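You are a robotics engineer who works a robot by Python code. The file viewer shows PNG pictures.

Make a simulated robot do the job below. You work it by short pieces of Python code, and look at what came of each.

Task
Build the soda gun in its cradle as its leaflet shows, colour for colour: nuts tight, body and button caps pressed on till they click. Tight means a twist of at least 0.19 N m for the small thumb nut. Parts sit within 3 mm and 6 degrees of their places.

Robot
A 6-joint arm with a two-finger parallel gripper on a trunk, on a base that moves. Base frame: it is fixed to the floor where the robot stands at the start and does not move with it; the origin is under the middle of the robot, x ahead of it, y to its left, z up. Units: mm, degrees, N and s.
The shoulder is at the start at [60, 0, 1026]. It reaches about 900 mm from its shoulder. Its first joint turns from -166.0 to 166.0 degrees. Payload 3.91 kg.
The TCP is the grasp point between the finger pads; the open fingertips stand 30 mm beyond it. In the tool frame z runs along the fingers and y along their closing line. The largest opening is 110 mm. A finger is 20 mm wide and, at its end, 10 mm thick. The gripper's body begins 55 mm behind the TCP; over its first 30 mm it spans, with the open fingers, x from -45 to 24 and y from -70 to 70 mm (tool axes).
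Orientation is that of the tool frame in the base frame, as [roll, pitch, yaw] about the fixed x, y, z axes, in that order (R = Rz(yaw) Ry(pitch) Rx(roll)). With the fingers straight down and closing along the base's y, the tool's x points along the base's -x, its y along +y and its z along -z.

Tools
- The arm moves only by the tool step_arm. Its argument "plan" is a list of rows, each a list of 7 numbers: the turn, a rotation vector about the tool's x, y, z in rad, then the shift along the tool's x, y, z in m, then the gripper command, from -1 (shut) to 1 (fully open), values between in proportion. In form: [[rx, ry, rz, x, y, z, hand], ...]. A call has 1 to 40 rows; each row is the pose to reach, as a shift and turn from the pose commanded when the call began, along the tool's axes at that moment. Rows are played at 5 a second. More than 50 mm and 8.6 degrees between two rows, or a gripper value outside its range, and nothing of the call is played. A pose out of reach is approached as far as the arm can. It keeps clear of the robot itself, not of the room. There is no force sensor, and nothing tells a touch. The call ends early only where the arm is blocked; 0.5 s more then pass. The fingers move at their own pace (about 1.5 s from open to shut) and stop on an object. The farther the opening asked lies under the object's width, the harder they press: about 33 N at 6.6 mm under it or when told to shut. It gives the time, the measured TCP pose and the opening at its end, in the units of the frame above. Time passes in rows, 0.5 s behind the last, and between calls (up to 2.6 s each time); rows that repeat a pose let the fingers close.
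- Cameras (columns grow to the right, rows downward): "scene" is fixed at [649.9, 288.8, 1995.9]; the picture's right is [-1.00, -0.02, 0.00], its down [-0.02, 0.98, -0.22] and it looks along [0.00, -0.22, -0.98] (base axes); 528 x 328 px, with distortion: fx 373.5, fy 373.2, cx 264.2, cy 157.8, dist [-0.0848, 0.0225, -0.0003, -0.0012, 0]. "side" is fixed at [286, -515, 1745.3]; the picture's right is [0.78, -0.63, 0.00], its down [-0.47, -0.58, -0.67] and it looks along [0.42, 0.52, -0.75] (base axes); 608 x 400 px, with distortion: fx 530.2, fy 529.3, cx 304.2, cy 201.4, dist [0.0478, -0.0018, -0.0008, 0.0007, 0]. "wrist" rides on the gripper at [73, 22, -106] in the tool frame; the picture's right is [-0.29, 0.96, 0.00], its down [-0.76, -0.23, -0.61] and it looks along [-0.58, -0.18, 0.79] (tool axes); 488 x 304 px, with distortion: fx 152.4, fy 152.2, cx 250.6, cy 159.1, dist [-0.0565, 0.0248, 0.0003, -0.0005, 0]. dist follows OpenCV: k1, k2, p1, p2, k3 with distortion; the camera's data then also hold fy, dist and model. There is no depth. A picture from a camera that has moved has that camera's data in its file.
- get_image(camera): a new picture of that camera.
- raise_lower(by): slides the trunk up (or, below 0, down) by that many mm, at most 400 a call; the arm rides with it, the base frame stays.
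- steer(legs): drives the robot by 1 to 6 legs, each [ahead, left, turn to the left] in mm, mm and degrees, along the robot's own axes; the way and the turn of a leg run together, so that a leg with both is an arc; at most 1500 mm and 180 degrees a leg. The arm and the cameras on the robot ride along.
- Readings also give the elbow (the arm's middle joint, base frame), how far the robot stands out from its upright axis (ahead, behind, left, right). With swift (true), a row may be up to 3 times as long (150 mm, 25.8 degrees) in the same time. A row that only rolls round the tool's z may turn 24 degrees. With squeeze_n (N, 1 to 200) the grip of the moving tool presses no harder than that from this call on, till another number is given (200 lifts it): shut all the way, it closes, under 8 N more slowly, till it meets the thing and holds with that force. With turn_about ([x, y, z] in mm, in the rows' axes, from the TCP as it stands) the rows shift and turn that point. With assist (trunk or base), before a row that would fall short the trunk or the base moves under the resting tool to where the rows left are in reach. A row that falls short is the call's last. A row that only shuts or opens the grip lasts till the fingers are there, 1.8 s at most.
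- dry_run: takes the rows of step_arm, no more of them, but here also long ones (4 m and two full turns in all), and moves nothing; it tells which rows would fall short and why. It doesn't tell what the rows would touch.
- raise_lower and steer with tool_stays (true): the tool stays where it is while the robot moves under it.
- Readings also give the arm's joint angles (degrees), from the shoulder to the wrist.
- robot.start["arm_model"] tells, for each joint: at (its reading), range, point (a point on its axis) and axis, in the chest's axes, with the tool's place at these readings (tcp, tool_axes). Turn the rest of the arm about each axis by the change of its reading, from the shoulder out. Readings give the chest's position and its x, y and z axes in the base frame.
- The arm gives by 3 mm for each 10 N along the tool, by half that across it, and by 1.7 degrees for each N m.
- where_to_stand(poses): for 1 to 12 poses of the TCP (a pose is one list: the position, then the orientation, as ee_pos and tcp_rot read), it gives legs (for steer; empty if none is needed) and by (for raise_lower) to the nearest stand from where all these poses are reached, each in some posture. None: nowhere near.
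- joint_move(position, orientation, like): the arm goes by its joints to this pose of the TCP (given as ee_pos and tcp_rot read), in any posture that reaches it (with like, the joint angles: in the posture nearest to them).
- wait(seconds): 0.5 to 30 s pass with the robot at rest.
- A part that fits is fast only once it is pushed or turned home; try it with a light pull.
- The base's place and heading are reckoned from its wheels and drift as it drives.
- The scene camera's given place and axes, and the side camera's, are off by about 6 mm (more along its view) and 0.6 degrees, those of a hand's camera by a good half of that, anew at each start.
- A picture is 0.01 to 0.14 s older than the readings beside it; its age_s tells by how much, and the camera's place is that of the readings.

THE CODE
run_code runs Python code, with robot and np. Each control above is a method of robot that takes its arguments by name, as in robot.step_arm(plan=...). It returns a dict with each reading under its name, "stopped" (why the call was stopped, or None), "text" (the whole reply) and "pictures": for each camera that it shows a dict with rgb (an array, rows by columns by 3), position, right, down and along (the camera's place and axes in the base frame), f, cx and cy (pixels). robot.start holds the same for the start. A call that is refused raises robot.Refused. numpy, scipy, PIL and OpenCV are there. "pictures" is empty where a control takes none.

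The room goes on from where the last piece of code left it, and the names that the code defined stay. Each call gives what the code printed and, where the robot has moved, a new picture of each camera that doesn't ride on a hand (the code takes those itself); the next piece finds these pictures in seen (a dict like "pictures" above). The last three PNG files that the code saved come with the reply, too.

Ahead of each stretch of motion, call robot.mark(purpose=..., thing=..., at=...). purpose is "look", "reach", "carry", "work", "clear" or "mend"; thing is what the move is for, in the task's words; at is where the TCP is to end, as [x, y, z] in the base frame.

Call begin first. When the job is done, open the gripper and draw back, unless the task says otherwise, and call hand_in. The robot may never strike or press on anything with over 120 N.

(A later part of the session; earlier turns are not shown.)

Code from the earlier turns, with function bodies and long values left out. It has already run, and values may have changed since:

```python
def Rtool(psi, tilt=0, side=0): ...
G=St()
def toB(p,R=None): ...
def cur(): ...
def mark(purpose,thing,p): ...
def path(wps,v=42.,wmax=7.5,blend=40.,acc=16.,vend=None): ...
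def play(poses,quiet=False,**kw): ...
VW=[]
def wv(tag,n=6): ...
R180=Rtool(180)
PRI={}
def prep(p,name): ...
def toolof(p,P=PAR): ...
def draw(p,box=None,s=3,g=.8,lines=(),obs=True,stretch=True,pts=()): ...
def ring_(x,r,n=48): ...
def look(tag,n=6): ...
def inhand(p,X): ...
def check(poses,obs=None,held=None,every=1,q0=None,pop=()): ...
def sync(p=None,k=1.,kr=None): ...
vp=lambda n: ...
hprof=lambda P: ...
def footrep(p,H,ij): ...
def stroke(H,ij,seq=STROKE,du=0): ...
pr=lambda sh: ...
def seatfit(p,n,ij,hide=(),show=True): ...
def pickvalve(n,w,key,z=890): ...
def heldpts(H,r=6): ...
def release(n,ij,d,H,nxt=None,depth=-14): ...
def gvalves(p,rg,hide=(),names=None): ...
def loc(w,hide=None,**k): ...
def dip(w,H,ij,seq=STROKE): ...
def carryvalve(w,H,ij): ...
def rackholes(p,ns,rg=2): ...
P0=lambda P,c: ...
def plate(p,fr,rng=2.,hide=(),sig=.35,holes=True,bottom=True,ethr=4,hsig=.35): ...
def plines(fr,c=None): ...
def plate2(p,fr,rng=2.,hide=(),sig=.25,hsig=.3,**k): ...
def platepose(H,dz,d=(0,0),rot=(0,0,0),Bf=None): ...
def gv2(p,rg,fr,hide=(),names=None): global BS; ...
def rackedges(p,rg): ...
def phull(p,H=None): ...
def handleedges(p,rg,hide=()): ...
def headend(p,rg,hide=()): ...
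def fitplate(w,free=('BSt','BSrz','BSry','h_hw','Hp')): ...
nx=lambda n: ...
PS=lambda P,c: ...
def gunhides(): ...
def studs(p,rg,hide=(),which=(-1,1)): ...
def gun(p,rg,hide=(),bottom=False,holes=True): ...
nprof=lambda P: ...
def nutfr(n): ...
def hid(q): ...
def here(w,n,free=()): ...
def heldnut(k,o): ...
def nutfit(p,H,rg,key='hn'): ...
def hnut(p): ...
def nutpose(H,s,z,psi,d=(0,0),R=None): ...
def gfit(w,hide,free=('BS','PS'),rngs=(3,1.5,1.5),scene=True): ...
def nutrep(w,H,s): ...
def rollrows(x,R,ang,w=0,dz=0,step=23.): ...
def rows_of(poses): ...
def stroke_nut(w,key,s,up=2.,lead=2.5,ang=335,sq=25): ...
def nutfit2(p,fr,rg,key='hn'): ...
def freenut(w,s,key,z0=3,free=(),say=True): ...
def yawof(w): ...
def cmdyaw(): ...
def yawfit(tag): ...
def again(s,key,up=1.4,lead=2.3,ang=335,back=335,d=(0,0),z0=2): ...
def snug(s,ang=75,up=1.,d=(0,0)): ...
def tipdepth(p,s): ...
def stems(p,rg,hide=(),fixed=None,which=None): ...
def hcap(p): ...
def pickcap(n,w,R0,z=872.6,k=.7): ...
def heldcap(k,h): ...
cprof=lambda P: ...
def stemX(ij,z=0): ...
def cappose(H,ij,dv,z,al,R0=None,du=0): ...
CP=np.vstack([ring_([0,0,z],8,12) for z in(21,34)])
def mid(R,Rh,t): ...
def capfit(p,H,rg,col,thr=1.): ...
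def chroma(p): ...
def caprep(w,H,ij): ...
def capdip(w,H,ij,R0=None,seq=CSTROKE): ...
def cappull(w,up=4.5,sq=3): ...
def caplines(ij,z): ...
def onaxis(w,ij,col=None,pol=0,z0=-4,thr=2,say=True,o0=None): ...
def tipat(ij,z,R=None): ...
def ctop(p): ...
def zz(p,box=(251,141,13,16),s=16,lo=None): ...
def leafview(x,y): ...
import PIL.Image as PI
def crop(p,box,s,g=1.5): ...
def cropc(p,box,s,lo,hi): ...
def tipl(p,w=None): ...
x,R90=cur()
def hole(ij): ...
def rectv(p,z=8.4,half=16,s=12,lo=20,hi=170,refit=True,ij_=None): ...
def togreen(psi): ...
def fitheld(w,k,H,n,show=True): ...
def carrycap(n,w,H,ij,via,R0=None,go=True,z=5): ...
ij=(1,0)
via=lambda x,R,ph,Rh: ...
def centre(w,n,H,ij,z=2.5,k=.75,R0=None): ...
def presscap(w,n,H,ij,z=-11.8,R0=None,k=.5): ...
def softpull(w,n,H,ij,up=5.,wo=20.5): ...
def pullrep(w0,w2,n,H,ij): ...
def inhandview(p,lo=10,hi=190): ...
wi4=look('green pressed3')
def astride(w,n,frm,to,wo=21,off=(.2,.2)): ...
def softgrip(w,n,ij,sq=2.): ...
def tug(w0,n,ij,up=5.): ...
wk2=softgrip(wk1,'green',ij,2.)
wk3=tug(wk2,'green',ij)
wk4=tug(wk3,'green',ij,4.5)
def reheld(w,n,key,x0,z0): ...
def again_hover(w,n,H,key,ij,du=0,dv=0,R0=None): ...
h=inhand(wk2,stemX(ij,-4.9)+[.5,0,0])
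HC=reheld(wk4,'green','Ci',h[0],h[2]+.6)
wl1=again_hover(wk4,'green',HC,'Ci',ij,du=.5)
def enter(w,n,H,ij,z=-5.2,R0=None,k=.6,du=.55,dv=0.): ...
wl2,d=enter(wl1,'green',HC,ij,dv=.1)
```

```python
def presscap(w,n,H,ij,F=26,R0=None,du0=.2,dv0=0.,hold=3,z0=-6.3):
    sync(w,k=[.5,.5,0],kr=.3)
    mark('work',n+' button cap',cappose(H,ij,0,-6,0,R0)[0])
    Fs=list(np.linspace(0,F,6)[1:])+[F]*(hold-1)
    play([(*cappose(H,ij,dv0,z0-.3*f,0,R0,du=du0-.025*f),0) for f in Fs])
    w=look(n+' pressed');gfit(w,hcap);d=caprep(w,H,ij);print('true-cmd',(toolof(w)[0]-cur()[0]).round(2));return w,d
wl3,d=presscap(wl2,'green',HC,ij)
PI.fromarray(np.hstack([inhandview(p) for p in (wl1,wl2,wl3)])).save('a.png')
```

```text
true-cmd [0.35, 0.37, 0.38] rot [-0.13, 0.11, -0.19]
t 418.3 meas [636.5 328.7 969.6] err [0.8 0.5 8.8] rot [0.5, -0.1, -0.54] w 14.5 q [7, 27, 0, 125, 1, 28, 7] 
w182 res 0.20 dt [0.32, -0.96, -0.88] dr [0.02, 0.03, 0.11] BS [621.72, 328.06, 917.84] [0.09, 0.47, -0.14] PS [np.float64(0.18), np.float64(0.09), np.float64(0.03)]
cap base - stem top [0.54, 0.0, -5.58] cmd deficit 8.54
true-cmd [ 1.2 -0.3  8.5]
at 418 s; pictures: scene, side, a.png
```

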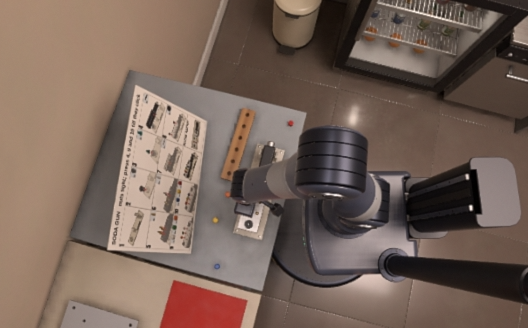

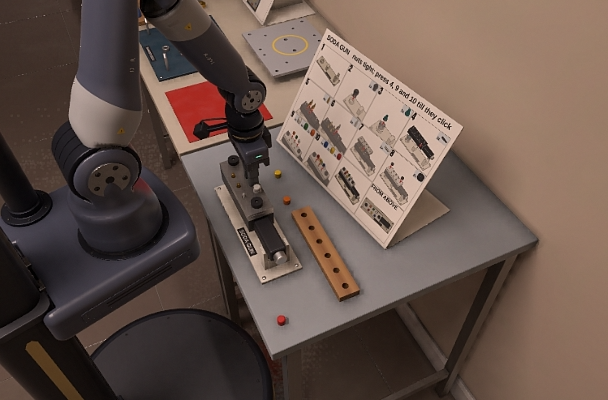

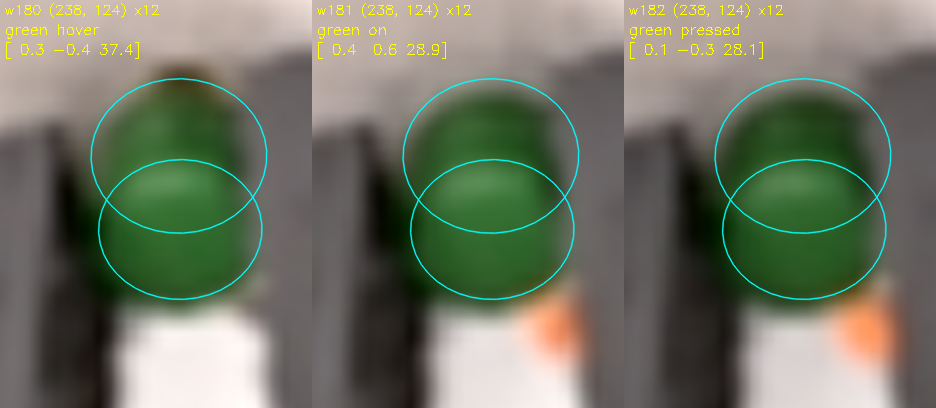

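```python
def letgo(w,n,wo=21):
    x,R=cur();t=toolof(w)[0];d=t-x;d[:2]*=.7
    mark('work',n+' button cap (light pull)',t+[0,0,5])
    a=x+d*[1,1,0]+[0,0,d[2]-1.5]
    play([(x+d*.33,R,0),(x+d*.6,R,0),(a,R,0),(a,R,wo),(a+[0,0,1.2],R,wo)],quiet=True)
    w=look(n+' free');gfit(w,hcap);print((toolof(w)[0]-stemX(ij)).round(2));return w
wl4=letgo(wl3,'green')
wl5=softgrip(wl4,'green',ij,1.5)
wl6=tug(wl5,'green',ij)
PI.fromarray(np.hstack([rectv(p,ij_=ij,lo=10,hi=150,s=12) for p in (wi4,wl3,wl4,wl5,wl6)])).save('b.png')
```

```text
w183 res 0.21 dt [-0.21, -0.59, -0.95] dr [0.04, -0.0, 0.04] BS [621.6, 328.08, 917.85] [0.11, 0.43, -0.16] PS [np.float64(0.15), np.float64(0.1), np.float64(0.02)]
[-0.4 -0.2 27.8]
true-cmd [-0.25, -0.02, 0.06] rot [0.3, -0.1, -0.28]
t 421.5 meas [636.9 329.8 968. ] err [-0.1  1.4 -1.1] rot [0.1, -0.2, -0.24] w 15.2 q [6, 27, 0, 125, 0, 28, 8] 
w184 res 0.18 dt [-0.97, -1.51, 0.04] dr [0.03, 0.03, 0.03] BS [621.61, 328.12, 917.83] [0.11, 0.41, -0.12] PS [np.float64(0.15), np.float64(0.11), np.float64(0.03)]
[ 0.3  0.4 27.5]
t 423.0 meas [635.9 330.7 973.7] err [-1.1  2.3 -0.4] rot [0.1, -0.2, -0.24] w 15.3 q [6, 26, 0, 125, 0, 29, 8] 
w185 res 0.20 dt [-0.16, -1.96, 0.09] dr [0.03, 0.03, 0.06] BS [621.65, 328.12, 917.83] [0.08, 0.41, -0.01] PS [np.float64(0.16), np.float64(0.11), np.float64(0.07)]
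hand rose [-0.3  0.3  5.3] true-cmd [-0.5  0.6  0. ]
cap slid in the fingers by 0.18 [32.9 33.1]
at 423 s; pictures: scene, side, a.png, b.png
```

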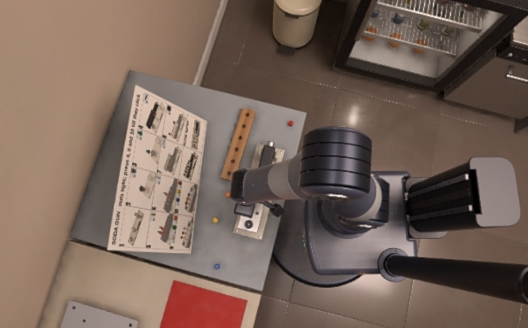

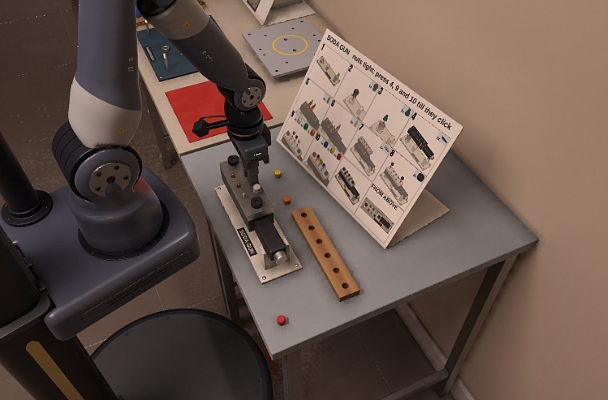

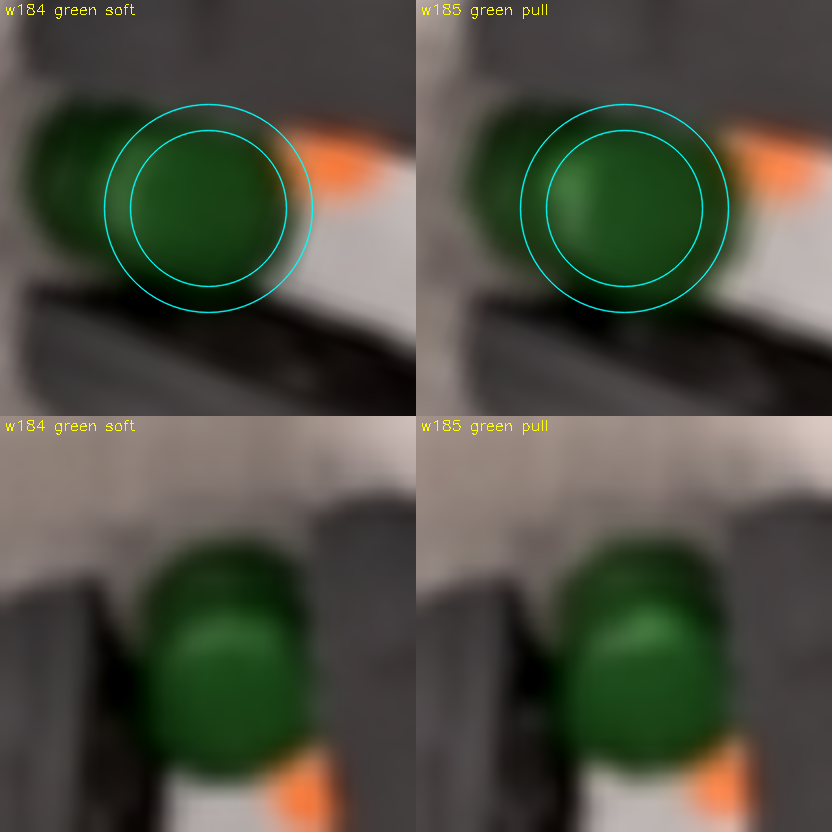

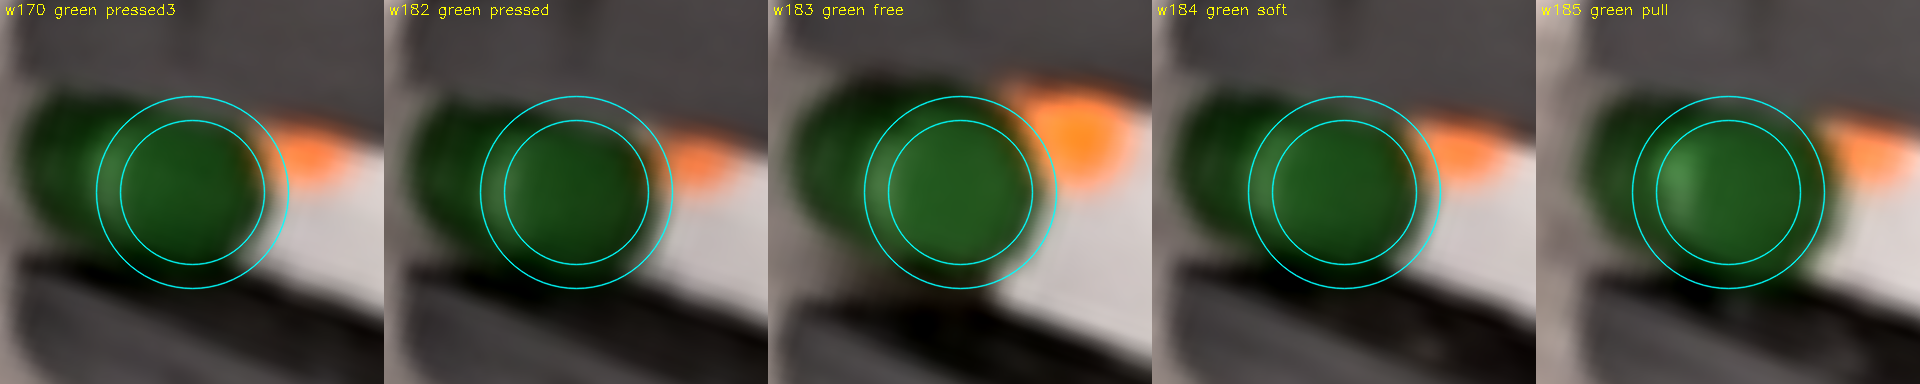

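```python
gfit(wl5,hcap);h=inhand(wl5,stemX(ij,-5.)+[.3,0,0]);print(h)
HC=reheld(wl6,'green','Cj',h[0],h[2]+.3)
gfit(wl6,hcap);sync(wl6,k=.4,kr=.3);x,R=cur()
p1,R1=cappose(HC,ij,0,22,0,R90)
mark('mend','green button cap (lift clear, set on again)',p1)
ps=[(x,R,0)]+path([(x+[0,0,14],R,0),(p1+[0,0,3],mid(R,R1,.6),0),(p1,R1,0)],wmax=8.3,v=20)
check(ps,held=CP,pop=('Tfing','Theld','greencfing','greencheld','v4held','v4fing'))
play(ps,squeeze_n=200)
wm1=look('green high');gfit(wm1,hcap);fitheld(wm1,'Cj',HC,'green');caprep(wm1,HC,ij);print('true-cmd',(toolof(wm1)[0]-cur()[0]).round(2))
PI.fromarray(np.hstack([draw(wm1,(stemX(ij,3),16,16),18,obs=False),draw(wm1,(stemX(ij,3),16,16),18,obs=False,lines=hole(ij)),draw(wm1,(stemX((1,1),-3),16,16),18,obs=False,lines=hole((1,1)))])).save('a.png')
```

```text
w184 res 0.18 dt [-0.98, -1.52, 0.04] dr [0.03, 0.03, 0.03] BS [621.61, 328.13, 917.83] [0.11, 0.41, -0.12] PS [np.float64(0.15), np.float64(0.11), np.float64(0.03)]
[ 0.1 -0.4 32.5]
in hand [0.07, 0.0, 32.82] -> [-0.13, 0.0, 33.07] {'cfar': 5, 'clow': 7}
w185 res 0.20 dt [-0.16, -1.96, 0.1] dr [0.03, 0.03, 0.06] BS [621.65, 328.12, 917.83] [0.08, 0.4, -0.02] PS [np.float64(0.16), np.float64(0.11), np.float64(0.07)]
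true-cmd [-0.47, 0.63, 0.01] rot [0.14, -0.11, -0.19]
14 rows; max dq 8 qmin [7.0, 21.0, 0.0, 124.0, 0.0, 29.0, 8.0] qmax [7.0, 26.0, 0.0, 125.0, 0.0, 35.0, 98.0] end [7.0, 21.0, 0.0, 124.0, 0.0, 34.0, 98.0]
   headheld:6@0 headfing:10@0 whitefing:14@0 whiteheld:16@1 v6fing:17@0 v1fing:19@0 v6held:19@0
t 426.3 meas [637.2 330.3 996.1] err [ 0.4  1.8 -0.2] rot [-0.0, -0.1, -0.03] w 14.5 q [6, 21, 0, 124, 0, 34, 98] 
w186 res 0.15 dt [-0.57, -0.88, 0.1] dr [-0.01, 0.02, 0.14] BS [621.31, 328.25, 917.56] [0.21, 0.4, -0.16] PS [np.float64(0.08), np.float64(0.14), np.float64(0.02)]
in hand [-0.13, 0.0, 33.07] -> [-0.31, 0.0, 32.93] {'cfar': 4, 'clow': 7}
cap base - stem top [0.66, 0.69, 22.6] cmd deficit 0.19
true-cmd [0.1 1.  0.2]
at 426 s; pictures: scene, side, a.png
```

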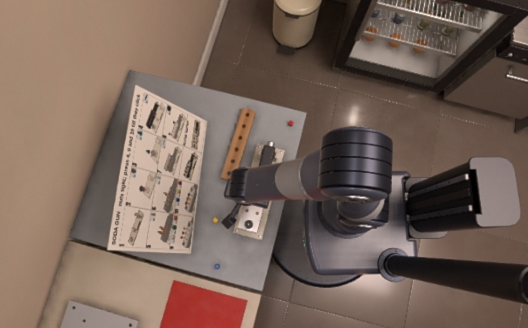

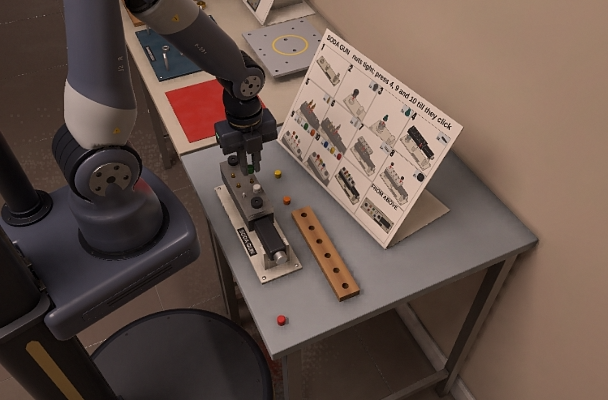

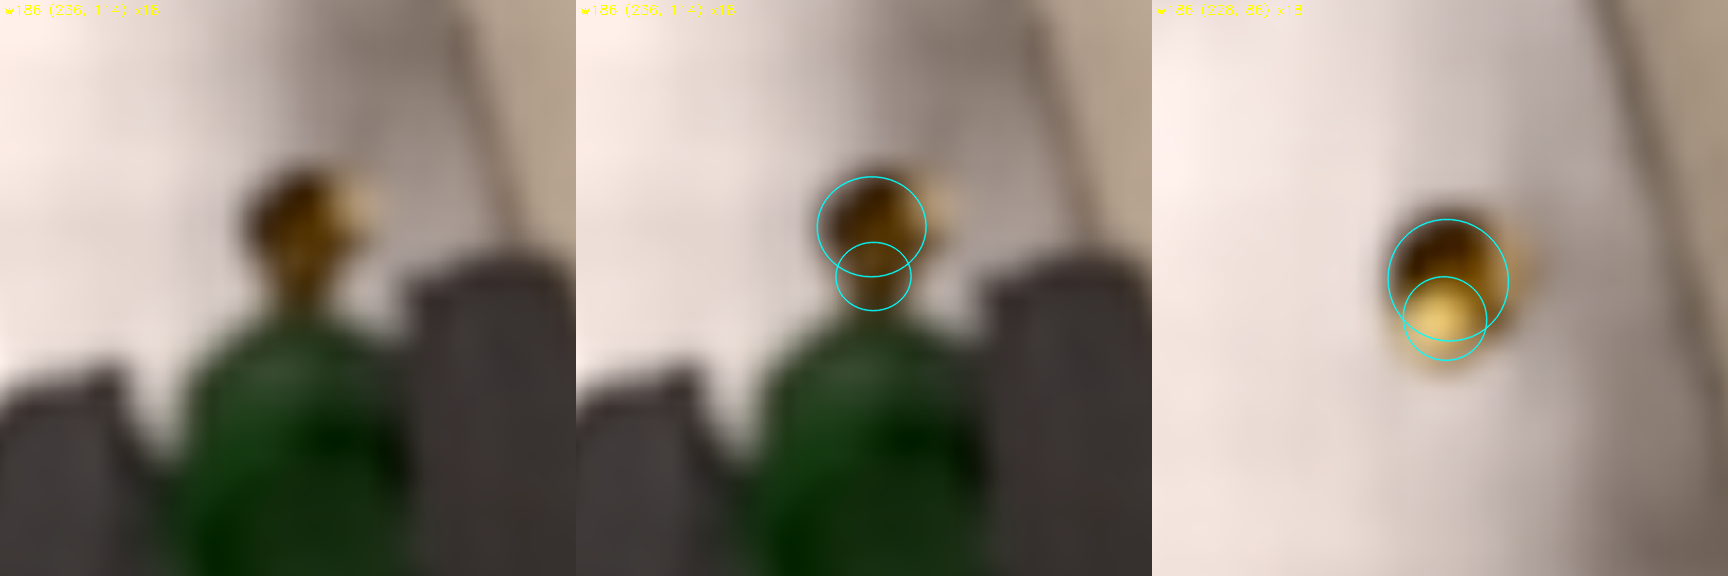

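```python
sync(wm1,k=.5,kr=.4)
play([(*cappose(HC,ij,0,z,0,R90,du=.1),0) for z in (16,9,5,3.2)])
wm2=look('green hover');gfit(wm2,hcap);fitheld(wm2,'Cj',HC,'green');caprep(wm2,HC,ij);print('true-cmd',(toolof(wm2)[0]-cur()[0]).round(2))
```

```text
true-cmd [0.1, 0.96, 0.19] rot [-0.05, -0.09, 0.19]
t 427.5 meas [635.7 331.7 977.6] err [-0.7  3.   0.5] rot [0.0, -0.1, 0.07] w 14.5 q [6, 25, 0, 125, 0, 30, 98] 
w187 res 0.14 dt [0.38, -0.78, 0.54] dr [-0.11, -0.07, 0.03] BS [621.31, 328.29, 917.58] [0.21, 0.46, -0.13] PS [np.float64(0.08), np.float64(0.15), np.float64(0.03)]
in hand [-0.31, 0.0, 32.93] -> [-0.15, 0.0, 33.11] {'cfar': 4, 'clow': 7}
cap base - stem top [0.08, 1.39, 4.09] cmd deficit 1.06
true-cmd [-0.1  1.3  1.1]
at 427 s; pictures: scene, side
```

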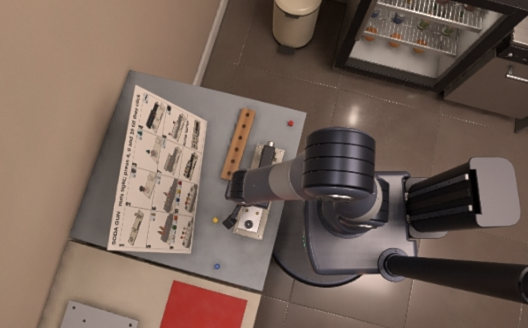

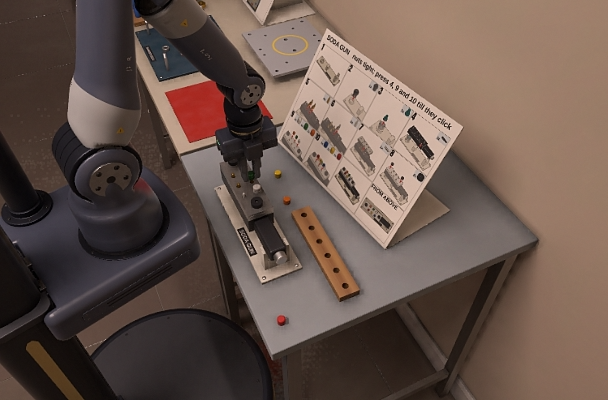

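```python
sync(wm2,k=[.5,.75,.5],kr=.3)
mark('work','green button cap',cappose(HC,ij,0,-6,0,R90)[0])
play([(*cappose(HC,ij,-.15,z,0,R90,du=du),0) for z,du in ((2.2,.1),(.3,.1),(-2,.1),(-4,0),(-6,-.1),(-8,-.2))])
wm3=look('green in');gfit(wm3,hcap);d=caprep(wm3,HC,ij);print('true-cmd',(toolof(wm3)[0]-cur()[0]).round(2))
if d[2]<-3.5:
    play([(*cappose(HC,ij,-.15,z,0,R90,du=-.3),0) for z in (-9.5,-11,-12,-12.3,-12.3,-12.3)])
    wm4=look('green pressed');gfit(wm4,hcap);d=caprep(wm4,HC,ij);print('true-cmd',(toolof(wm4)[0]-cur()[0]).round(2))
```

```text
true-cmd [-0.08, 1.33, 1.06] rot [-0.09, -0.11, 0.25]
t 428.8 meas [636.8 328.  969.7] err [ 0.7 -0.4  3.6] rot [0.5, -0.1, -0.33] w 14.5 q [7, 27, 0, 125, 1, 28, 97] 
w188 res 0.19 dt [-0.28, -0.51, -0.4] dr [-0.03, 0.03, 0.03] BS [621.38, 328.21, 917.54] [0.22, 0.47, -0.11] PS [np.float64(0.1), np.float64(0.13), np.float64(0.04)]
cap base - stem top [0.09, -0.72, -5.02] cmd deficit 2.94
true-cmd [ 0.4 -0.9  2.9]
t 430.1 meas [636.7 328.3 969.7] err [ 0.7 -0.1  8. ] rot [0.4, -0.2, -0.33] w 14.5 q [7, 27, 0, 125, 1, 28, 97] 
w189 res 0.17 dt [-0.14, -0.61, -0.47] dr [0.03, 0.07, 0.06] BS [621.51, 328.22, 917.54] [0.22, 0.45, -0.07] PS [np.float64(0.13), np.float64(0.13), np.float64(0.05)]
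cap base - stem top [0.09, -0.59, -5.1] cmd deficit 7.2
true-cmd [ 0.5 -0.7  7.2]
at 430 s; pictures: scene, side
```

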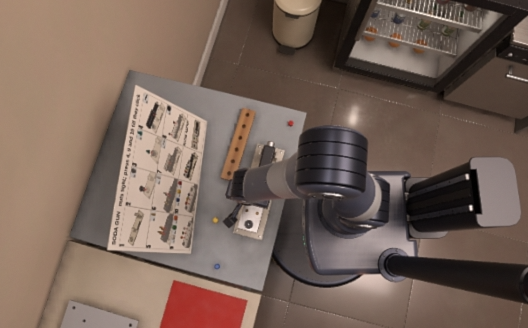

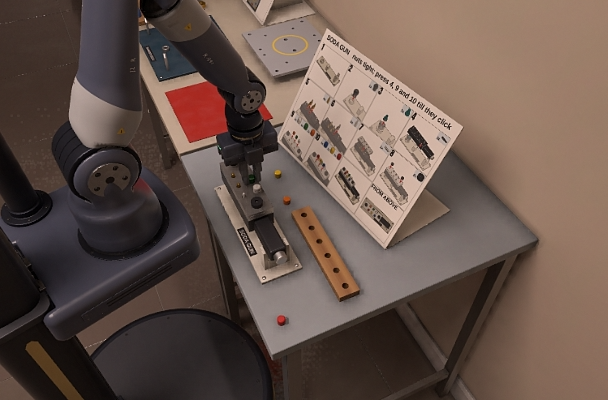

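```python
def softgrip(w,n,ij,sq=2.,R0=None,zt=-2.2):
    sync(w,k=[.5,.5,.2],kr=0);x,R=tipat(ij,zt,R0);x=x+[.15,.1,0]
    mark('work',n+' button cap (light pull)',x+[0,0,5])
    play([(x,R,G.w),(x,R,0),(x,R,0),(x,R,0)],squeeze_n=sq)
    w=look(n+' soft');gfit(w,hcap);print((toolof(w)[0]-stemX(ij)).round(2));return w
wm5=letgo(wm4,'green')
wm6=softgrip(wm5,'green',ij,1.5,R90)
wm7=tug(wm6,'green',ij)
PI.fromarray(np.hstack([rectv(p,ij_=ij,lo=10,hi=150,s=12) for p in (wm3,wm4,wm5,wm6,wm7)])).save('b.png')
```

```text
w190 res 0.18 dt [-0.79, -1.81, 0.07] dr [-0.11, -0.02, 0.12] BS [621.13, 328.26, 917.57] [0.23, 0.45, -0.17] PS [np.float64(0.04), np.float64(0.14), np.float64(0.02)]
[-0.1 -1.3 26.7]
true-cmd [-0.33, -0.82, -0.98] rot [-0.12, 0.13, -0.17]
t 433.1 meas [635.6 326.9 969.7] err [-0.9 -1.5  0.9] rot [0.07, 0.1, -0.43] w 15.7 q [7, 27, 0, 125, 0, 28, 98] 
w191 res 0.17 dt [-0.2, -0.28, -0.47] dr [-0.06, 0.01, 0.14] BS [621.27, 328.24, 917.54] [0.22, 0.41, -0.15] PS [np.float64(0.07), np.float64(0.14), np.float64(0.02)]
[ 0.1 -1.2 28.1]
t 434.8 meas [637.9 328.6 972.3] err [ 1.4  0.2 -1.5] rot [0.07, 0.2, -0.23] w 15.8 q [7, 26, 0, 125, 0, 29, 98] 
w192 res 0.16 dt [-0.74, -1.65, 0.84] dr [-0.1, -0.07, 0.09] BS [621.45, 328.34, 917.59] [0.21, 0.46, -0.13] PS [np.float64(0.11), np.float64(0.16), np.float64(0.03)]
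hand rose [0.3 0.4 4.2] true-cmd [ 0.1 -0.8 -0.5]
cap slid in the fingers by 4.22 [32.6 36.9]
at 435 s; pictures: scene, side, a.png, b.png
```

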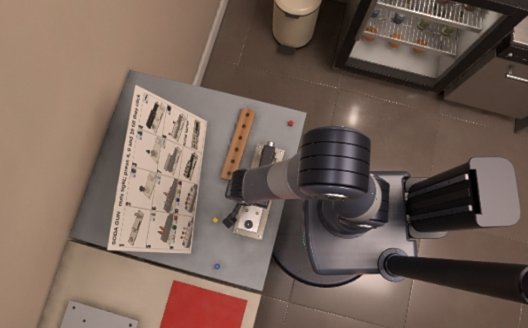

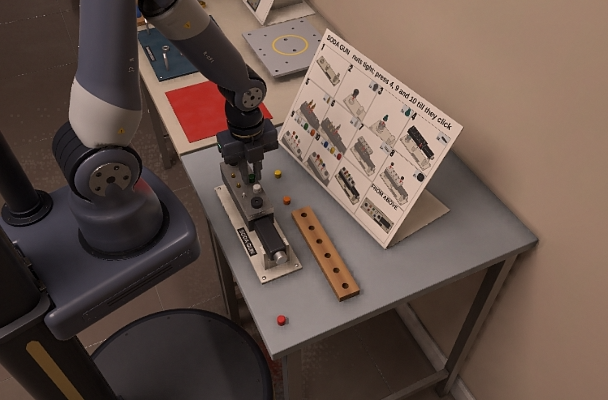

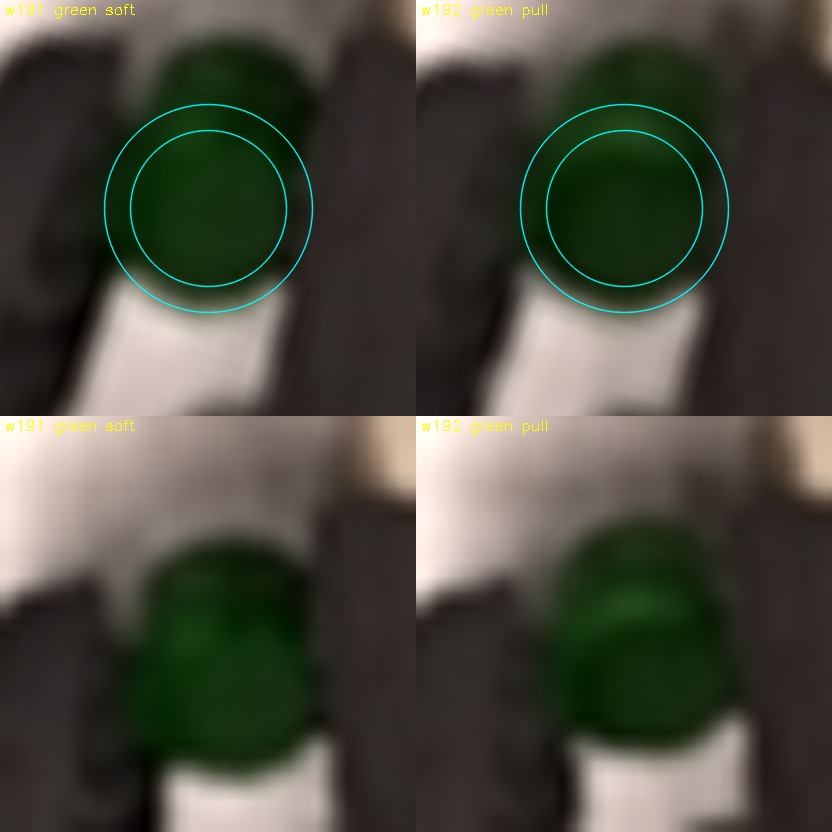

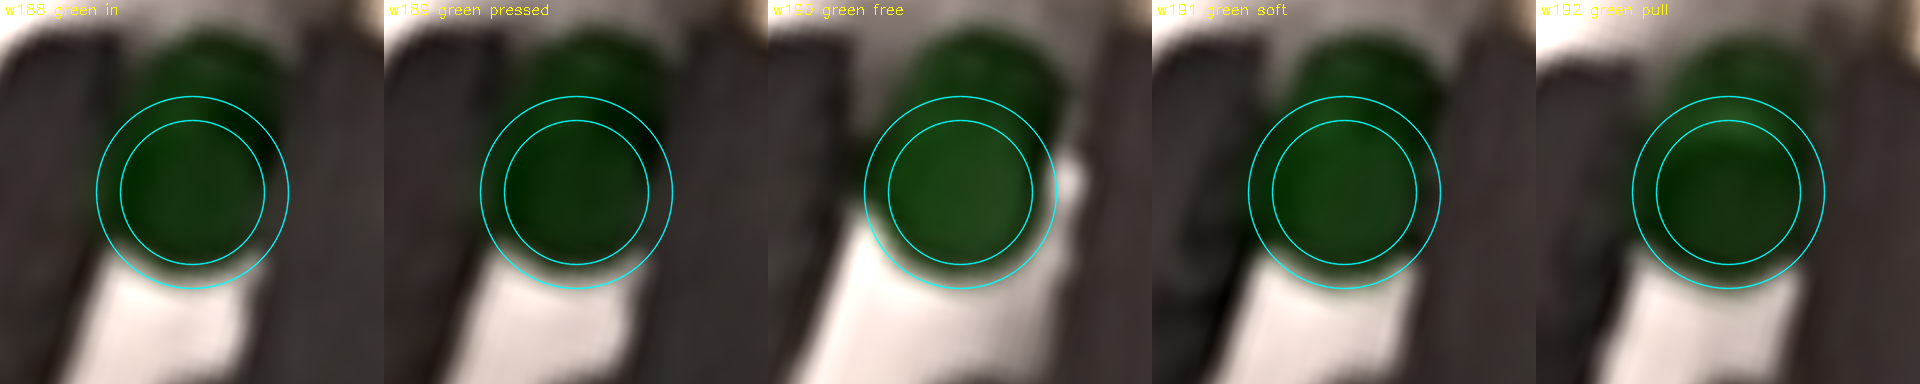

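```python
def toward(n,psi,vias,frm,hz=900,go=True,wo=21):
    x,R=cur();Rg=Rtool(psi);hv=np.r_[nx(n),hz]
    pre=[(x,R,wo),(x+[0,0,4],R,wo)]
    G0=(G.p.copy(),G.R.copy(),G.w);G.p,G.R=toB(x+[0,0,4],R);G.w=wo
    ps=path([(x+[0,0,34],R,wo+1)]+vias(R,Rg)+[(hv+[0,0,40],Rg,28),(hv,Rg,28)],wmax=8.3,vend=10,acc=18)
    G.p,G.R,G.w=G0
    check(ps[1:]+[(np.r_[nx(n),872.6],Rg,23)],pop=('Tfing',))
    if not go: return
    mark('clear',frm+' button cap',x+[0,0,34]);play(pre,squeeze_n=200,quiet=True)
    mark('reach',n+' button cap',np.r_[nx(n),872.6]);play(ps)
    w=look(n+' hover');gfit(w,lambda w:[],free=());q=here(w,n);print('true-cmd',(toolof(w)[0]-cur()[0]).round(2));return w,q
vo=lambda R,Rg:[([690,322,1012],mid(R,Rg,.8),26),([712,320.6,985],Rg,28)]
toward('orange',180,vo,'green',go=False)
```

```text
17 rows; max dq 8 qmin [7.0, 20.0, 0.0, 110.0, -0.0, 20.0, 5.0] qmax [10.0, 50.0, 0.0, 124.0, 0.0, 41.0, 96.0] end [10.0, 50.0, 0.0, 110.0, 0.0, 20.0, 5.0]
   rackfing:15@16 greenccam:22@16 greencfing:26@0 whitefing:28@2 v4cam:31@16 v1cam:31@16 v3cam:32@16
at 435 s; pictures: none, as the robot has not moved
```

```python
wn1,q=toward('orange',180,vo,'green')
PI.fromarray(draw(q,(np.r_[nx('orange'),846],18,18),16)).save('a.png');PI.fromarray(crop(wn1,(0,0,488,304),3,1.1)).save('b.png')
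```

```text
17 rows; max dq 8 qmin [7.0, 20.0, 0.0, 110.0, -0.0, 20.0, 5.0] qmax [10.0, 50.0, 0.0, 124.0, 0.0, 41.0, 96.0] end [10.0, 50.0, 0.0, 110.0, 0.0, 20.0, 5.0]
   rackfing:15@16 greenccam:22@16 greencfing:26@0 whitefing:28@2 v4cam:31@16 v1cam:31@16 v3cam:32@16
t 439.8 meas [712.6 319.6 898.7] err [ 0.1 -1.  -1.3] rot [0.3, -0.0, -0.44] w 28.5 q [10, 45, 0, 111, 1, 23, 4] 
w193 res 0.25 dt [-0.53, -1.32, -0.4] dr [-0.06, -0.18, -0.2] BS [621.44, 328.34, 917.59] [0.21, 0.46, -0.13] PS [np.float64(0.11), np.float64(0.16), np.float64(0.03)]
orange [711.99, 320.66] shift [-0.43, 0.02]
true-cmd [-0.1 -1.3 -2.1]
at 440 s; pictures: scene, side, a.png, b.png
```

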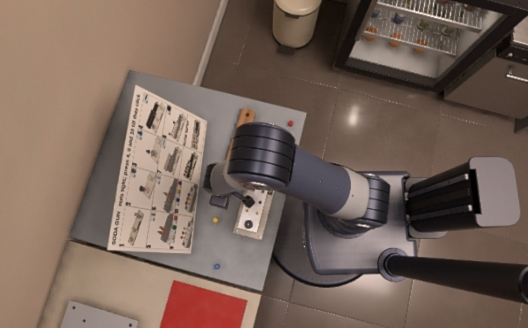

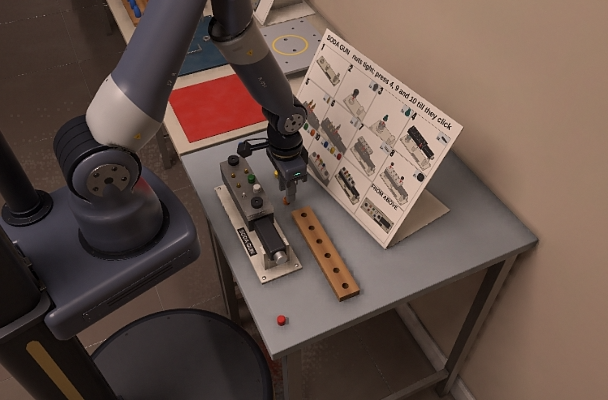

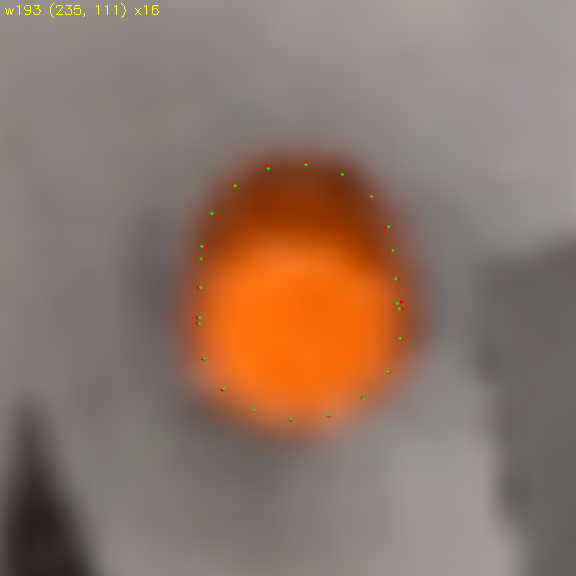

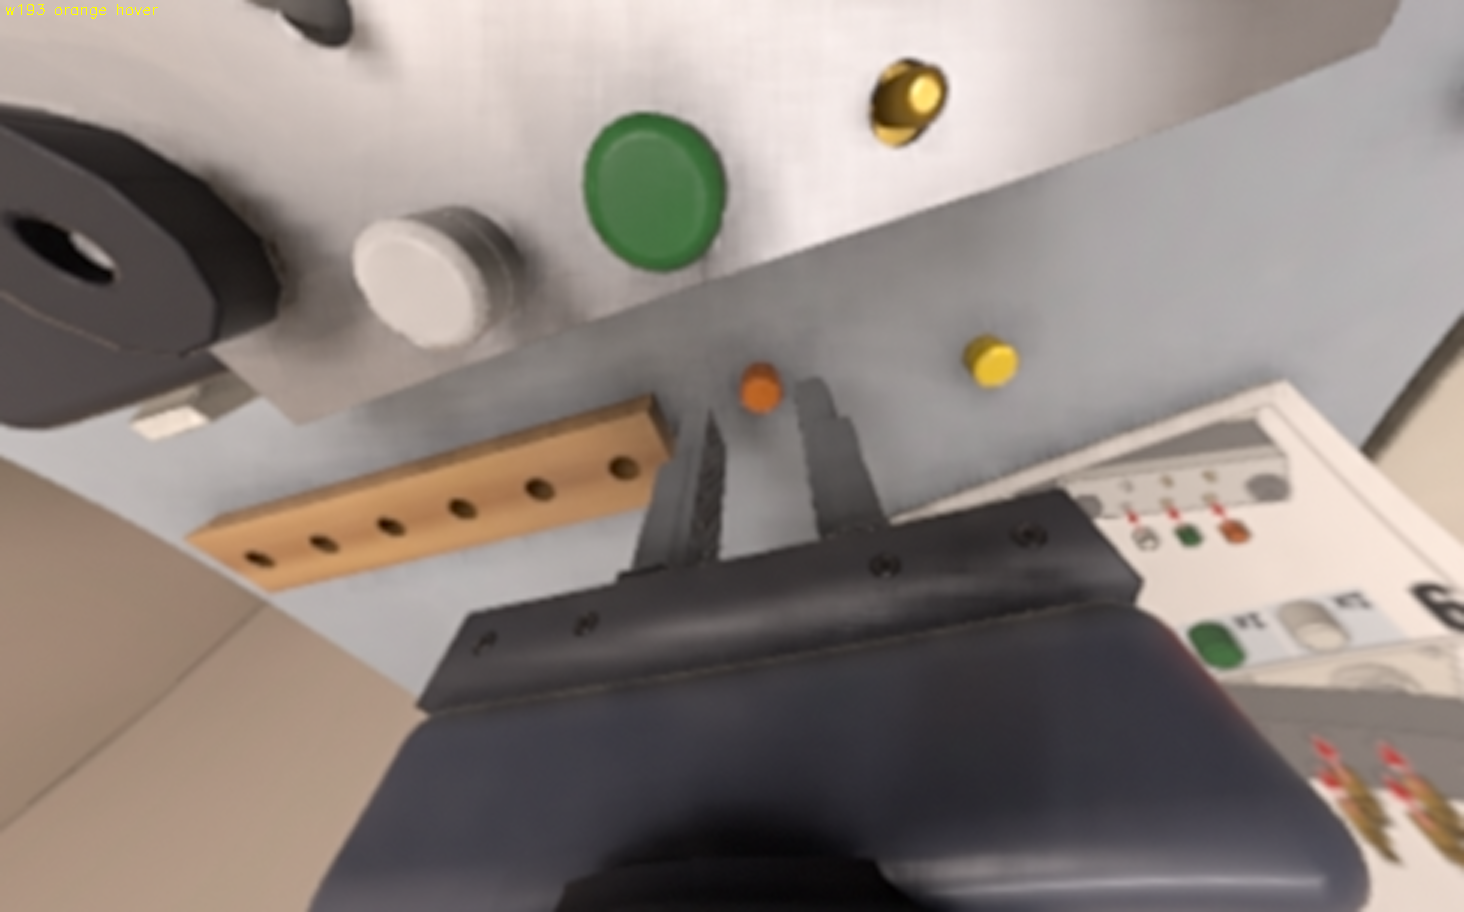

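```python
wz=prep(wv('close',16),'w%d'%(len(VW)-1));gfit(wz,lambda w:[],free=())
a=[draw(wz,(stemX(k,z),36,36),9,obs=False,lines=L) for k,z,L in (((1,-1),2,[]),((1,0),6,[]),((1,1),-3,[]))]
b=[draw(wz,(stemX(k,z),36,36),9,obs=False,lines=L) for k,z,L in (((1,-1),2,[ring_(stemX((1,-1),-5.5),8),ring_(stemX((1,-1),7.5),6.5),ring_(stemX((1,-1),6),8)]),((1,0),6,[ring_(stemX((1,0),7.5),6.5),ring_(stemX((1,0),6),8)]),((1,1),-3,hole((1,1))))]
print([x.shape for x in a+b])
hh=min(x.shape[0] for x in a+b)
PI.fromarray(np.vstack([np.hstack([x[:hh] for x in a]),np.hstack([x[:hh] for x in b])])).save('a.png')
```

```text
w194 res 0.22 dt [-0.6, -1.36, -0.5] dr [-0.06, -0.1, -0.24] BS [621.44, 328.34, 917.59] [0.21, 0.46, -0.13] PS [np.float64(0.11), np.float64(0.16), np.float64(0.03)]
[(648, 648, 3), (648, 648, 3), (648, 648, 3), (648, 648, 3), (648, 648, 3), (648, 648, 3)]
at 440 s; pictures: a.png
```

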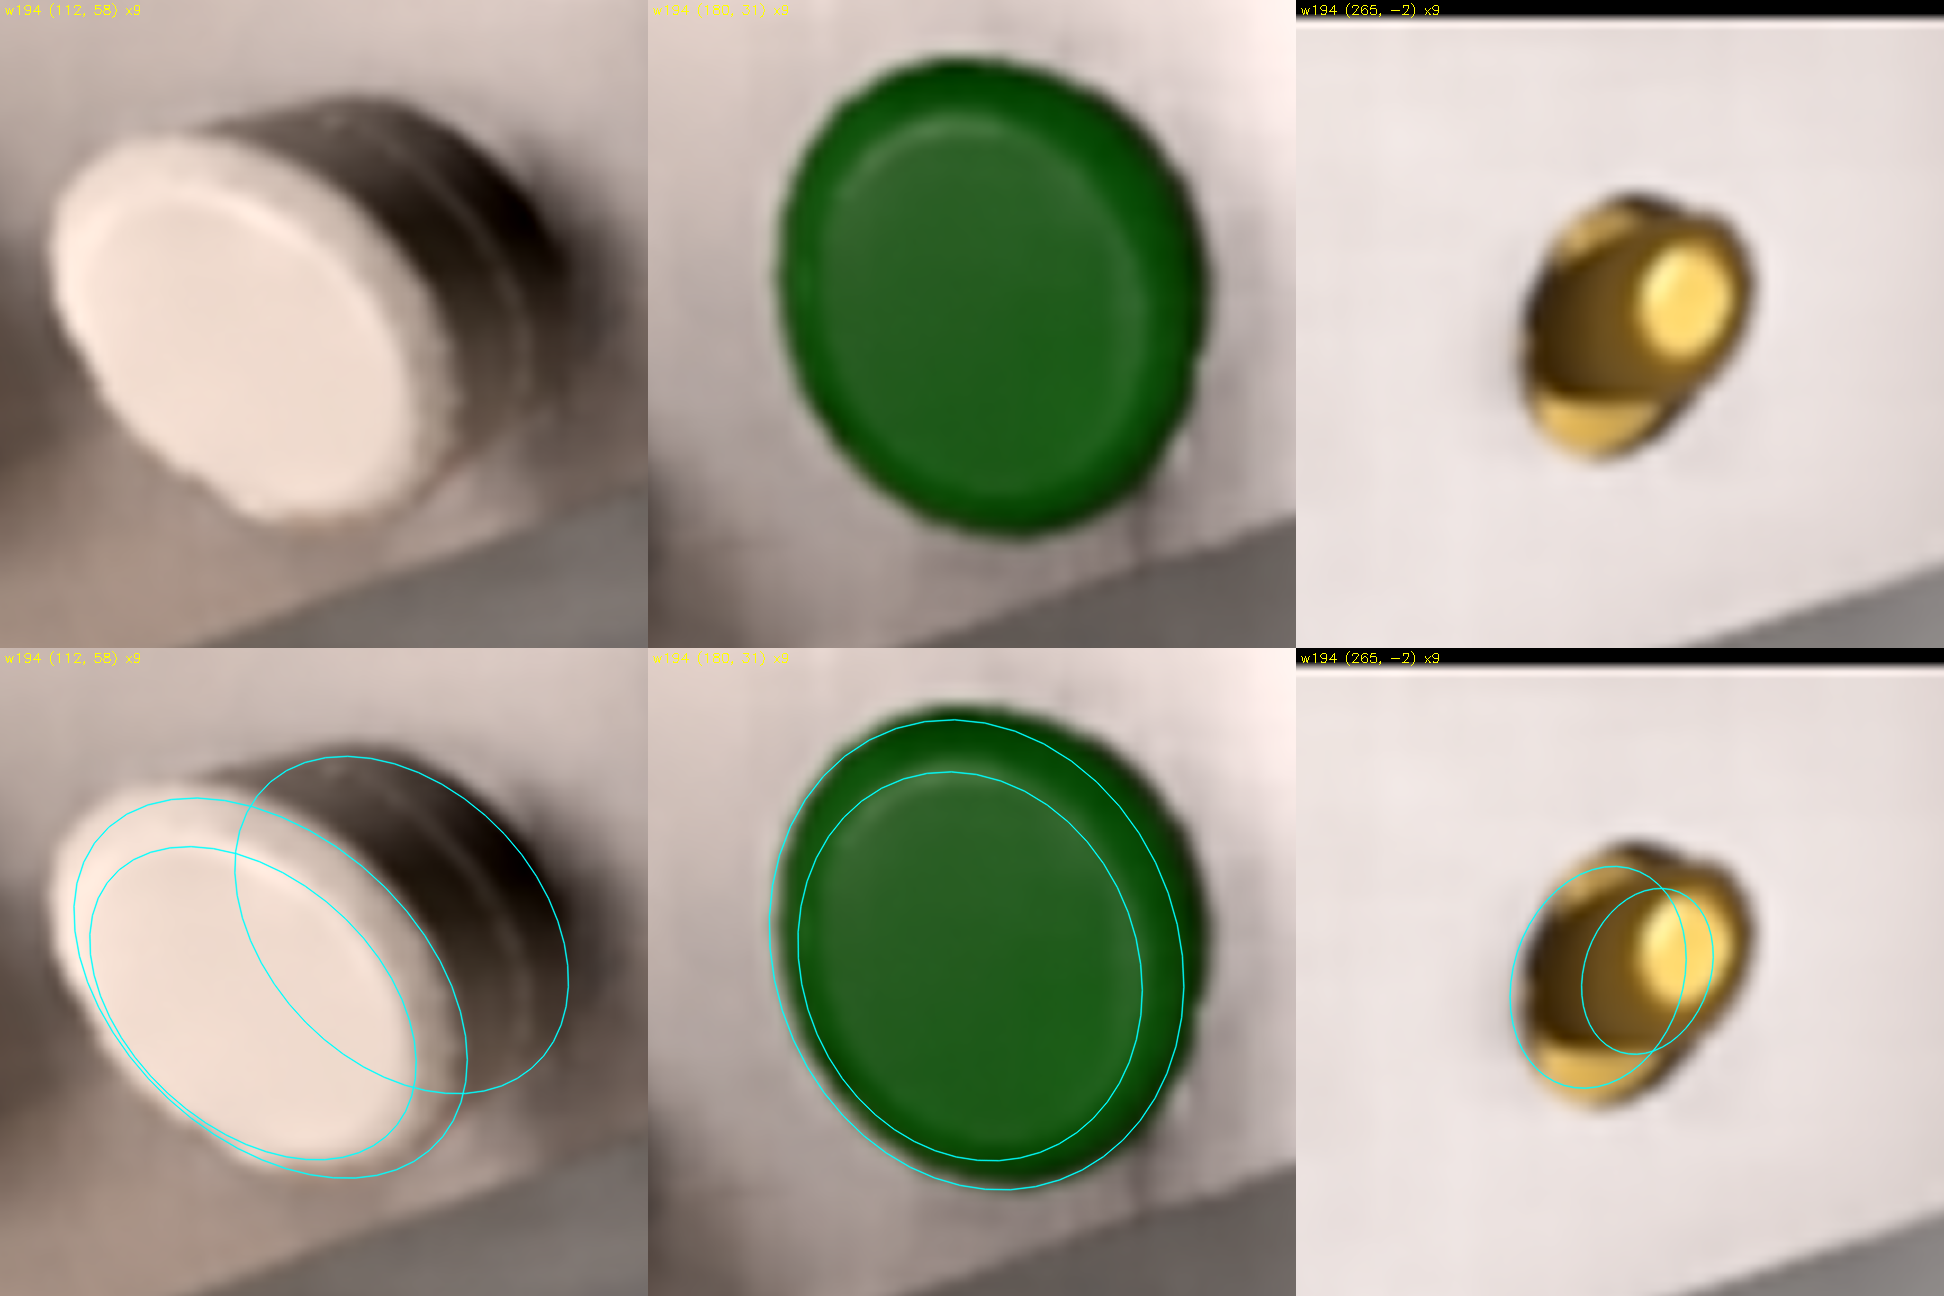

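```python
wn2,h=pickcap('orange',wn1,R180)
HC=heldcap('Ck',h);q=fitheld(wn2,'Ck',HC,'orange')
PI.fromarray(inhandview(wn2)).save('a.png');PI.fromarray(crop(wn2,(0,0,488,304),3,1.1)).save('b.png')
```

```text
true-cmd [-0.05, -1.34, -2.15] rot [0.25, -0.2, -0.55]
t 441.2 meas [713.3 322.5 873. ] err [1.3 1.8 0.4] rot [0.3, 0.0, 0.06] w 14.5 q [10, 50, 0, 110, 1, 20, 4] 
w195 res 0.37 dt [-0.28, -0.57, -0.76] dr [-0.19, -0.0, -0.18] BS [621.44, 328.34, 917.59] [0.21, 0.46, -0.13] PS [np.float64(0.11), np.float64(0.16), np.float64(0.03)]
expected base in hand [1.01, -0.42, 33.03]
in hand [1.01, 0.0, 33.03] -> [0.28, 0.0, 33.04] {'cfar': 3, 'clow': 7}
at 441 s; pictures: scene, side, a.png, b.png
```

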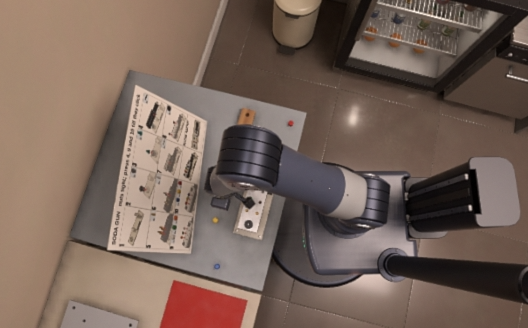

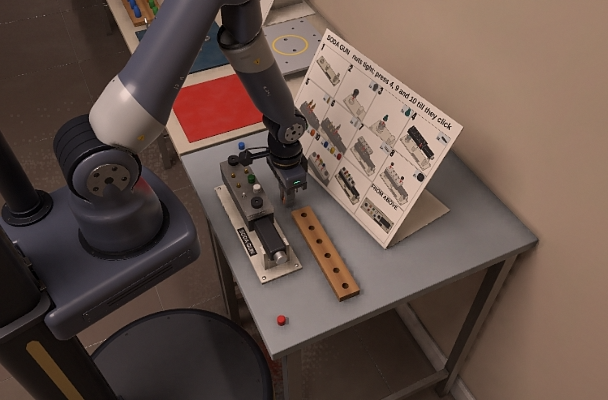

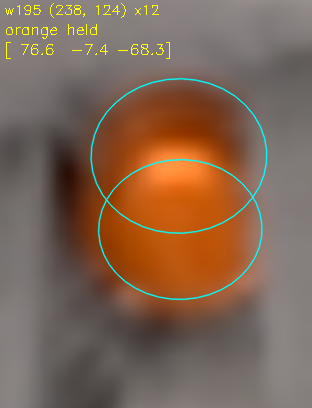

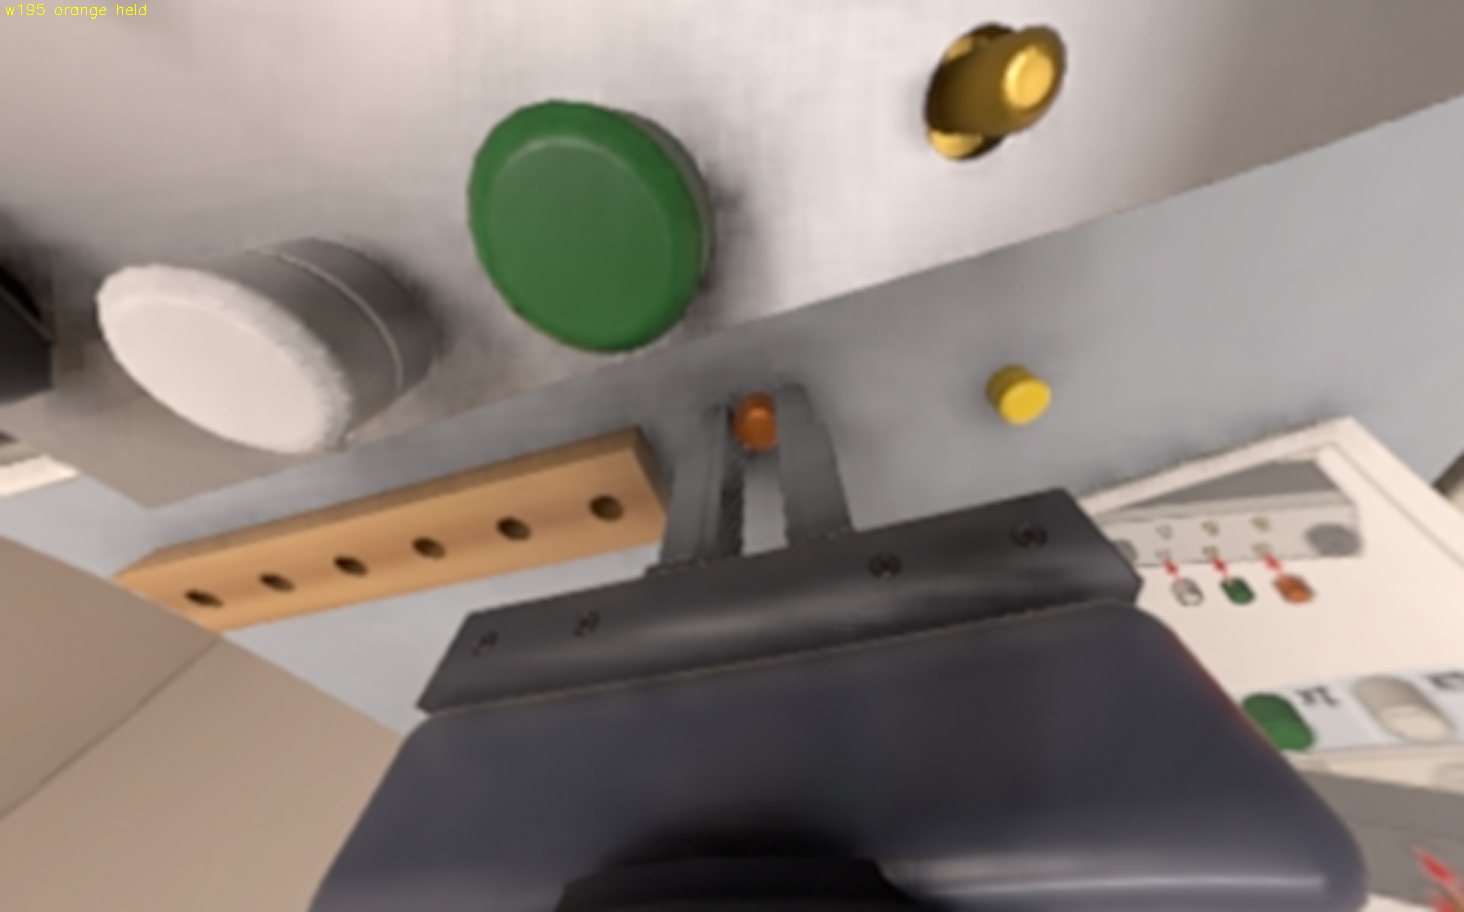

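```python
wy=prep(wv('close2',16),'w%d'%(len(VW)-1));gfit(wy,hcap,free=())
def R_(k,z,r,o=(0,0)): return ring_(stemX(k,z)+[o[0],o[1],0],r)
a=[draw(wy,(stemX((1,-1),2),62,48),7,obs=False,lines=[R_((1,-1),-7.5,8),R_((1,-1),-5,8),R_((1,-1),0,8),R_((1,-1),8,6.5)]),draw(wy,(stemX((1,0),6),62,48),7,obs=False,lines=[R_((1,0),8,6.5),R_((1,0),6.5,8)])]
b=[draw(wy,(stemX((1,-1),2),62,48),7,obs=False),draw(wy,(stemX((1,1),-3),31,24),14,obs=False,lines=[R_((1,1),-7.5,4),R_((1,1),0,1.7),R_((1,1),-1.3,3)])]
print([x.shape for x in a+b])
PI.fromarray(np.vstack([np.hstack(a),np.hstack(b)])).save('a.png')
```

```text
w196 res 0.35 dt [-0.25, -0.74, -0.79] dr [-0.18, -0.05, -0.1] BS [621.44, 328.34, 917.59] [0.21, 0.46, -0.13] PS [np.float64(0.11), np.float64(0.16), np.float64(0.03)]
[(672, 868, 3), (672, 868, 3), (672, 868, 3), (672, 868, 3)]
at 441 s; pictures: a.png
```

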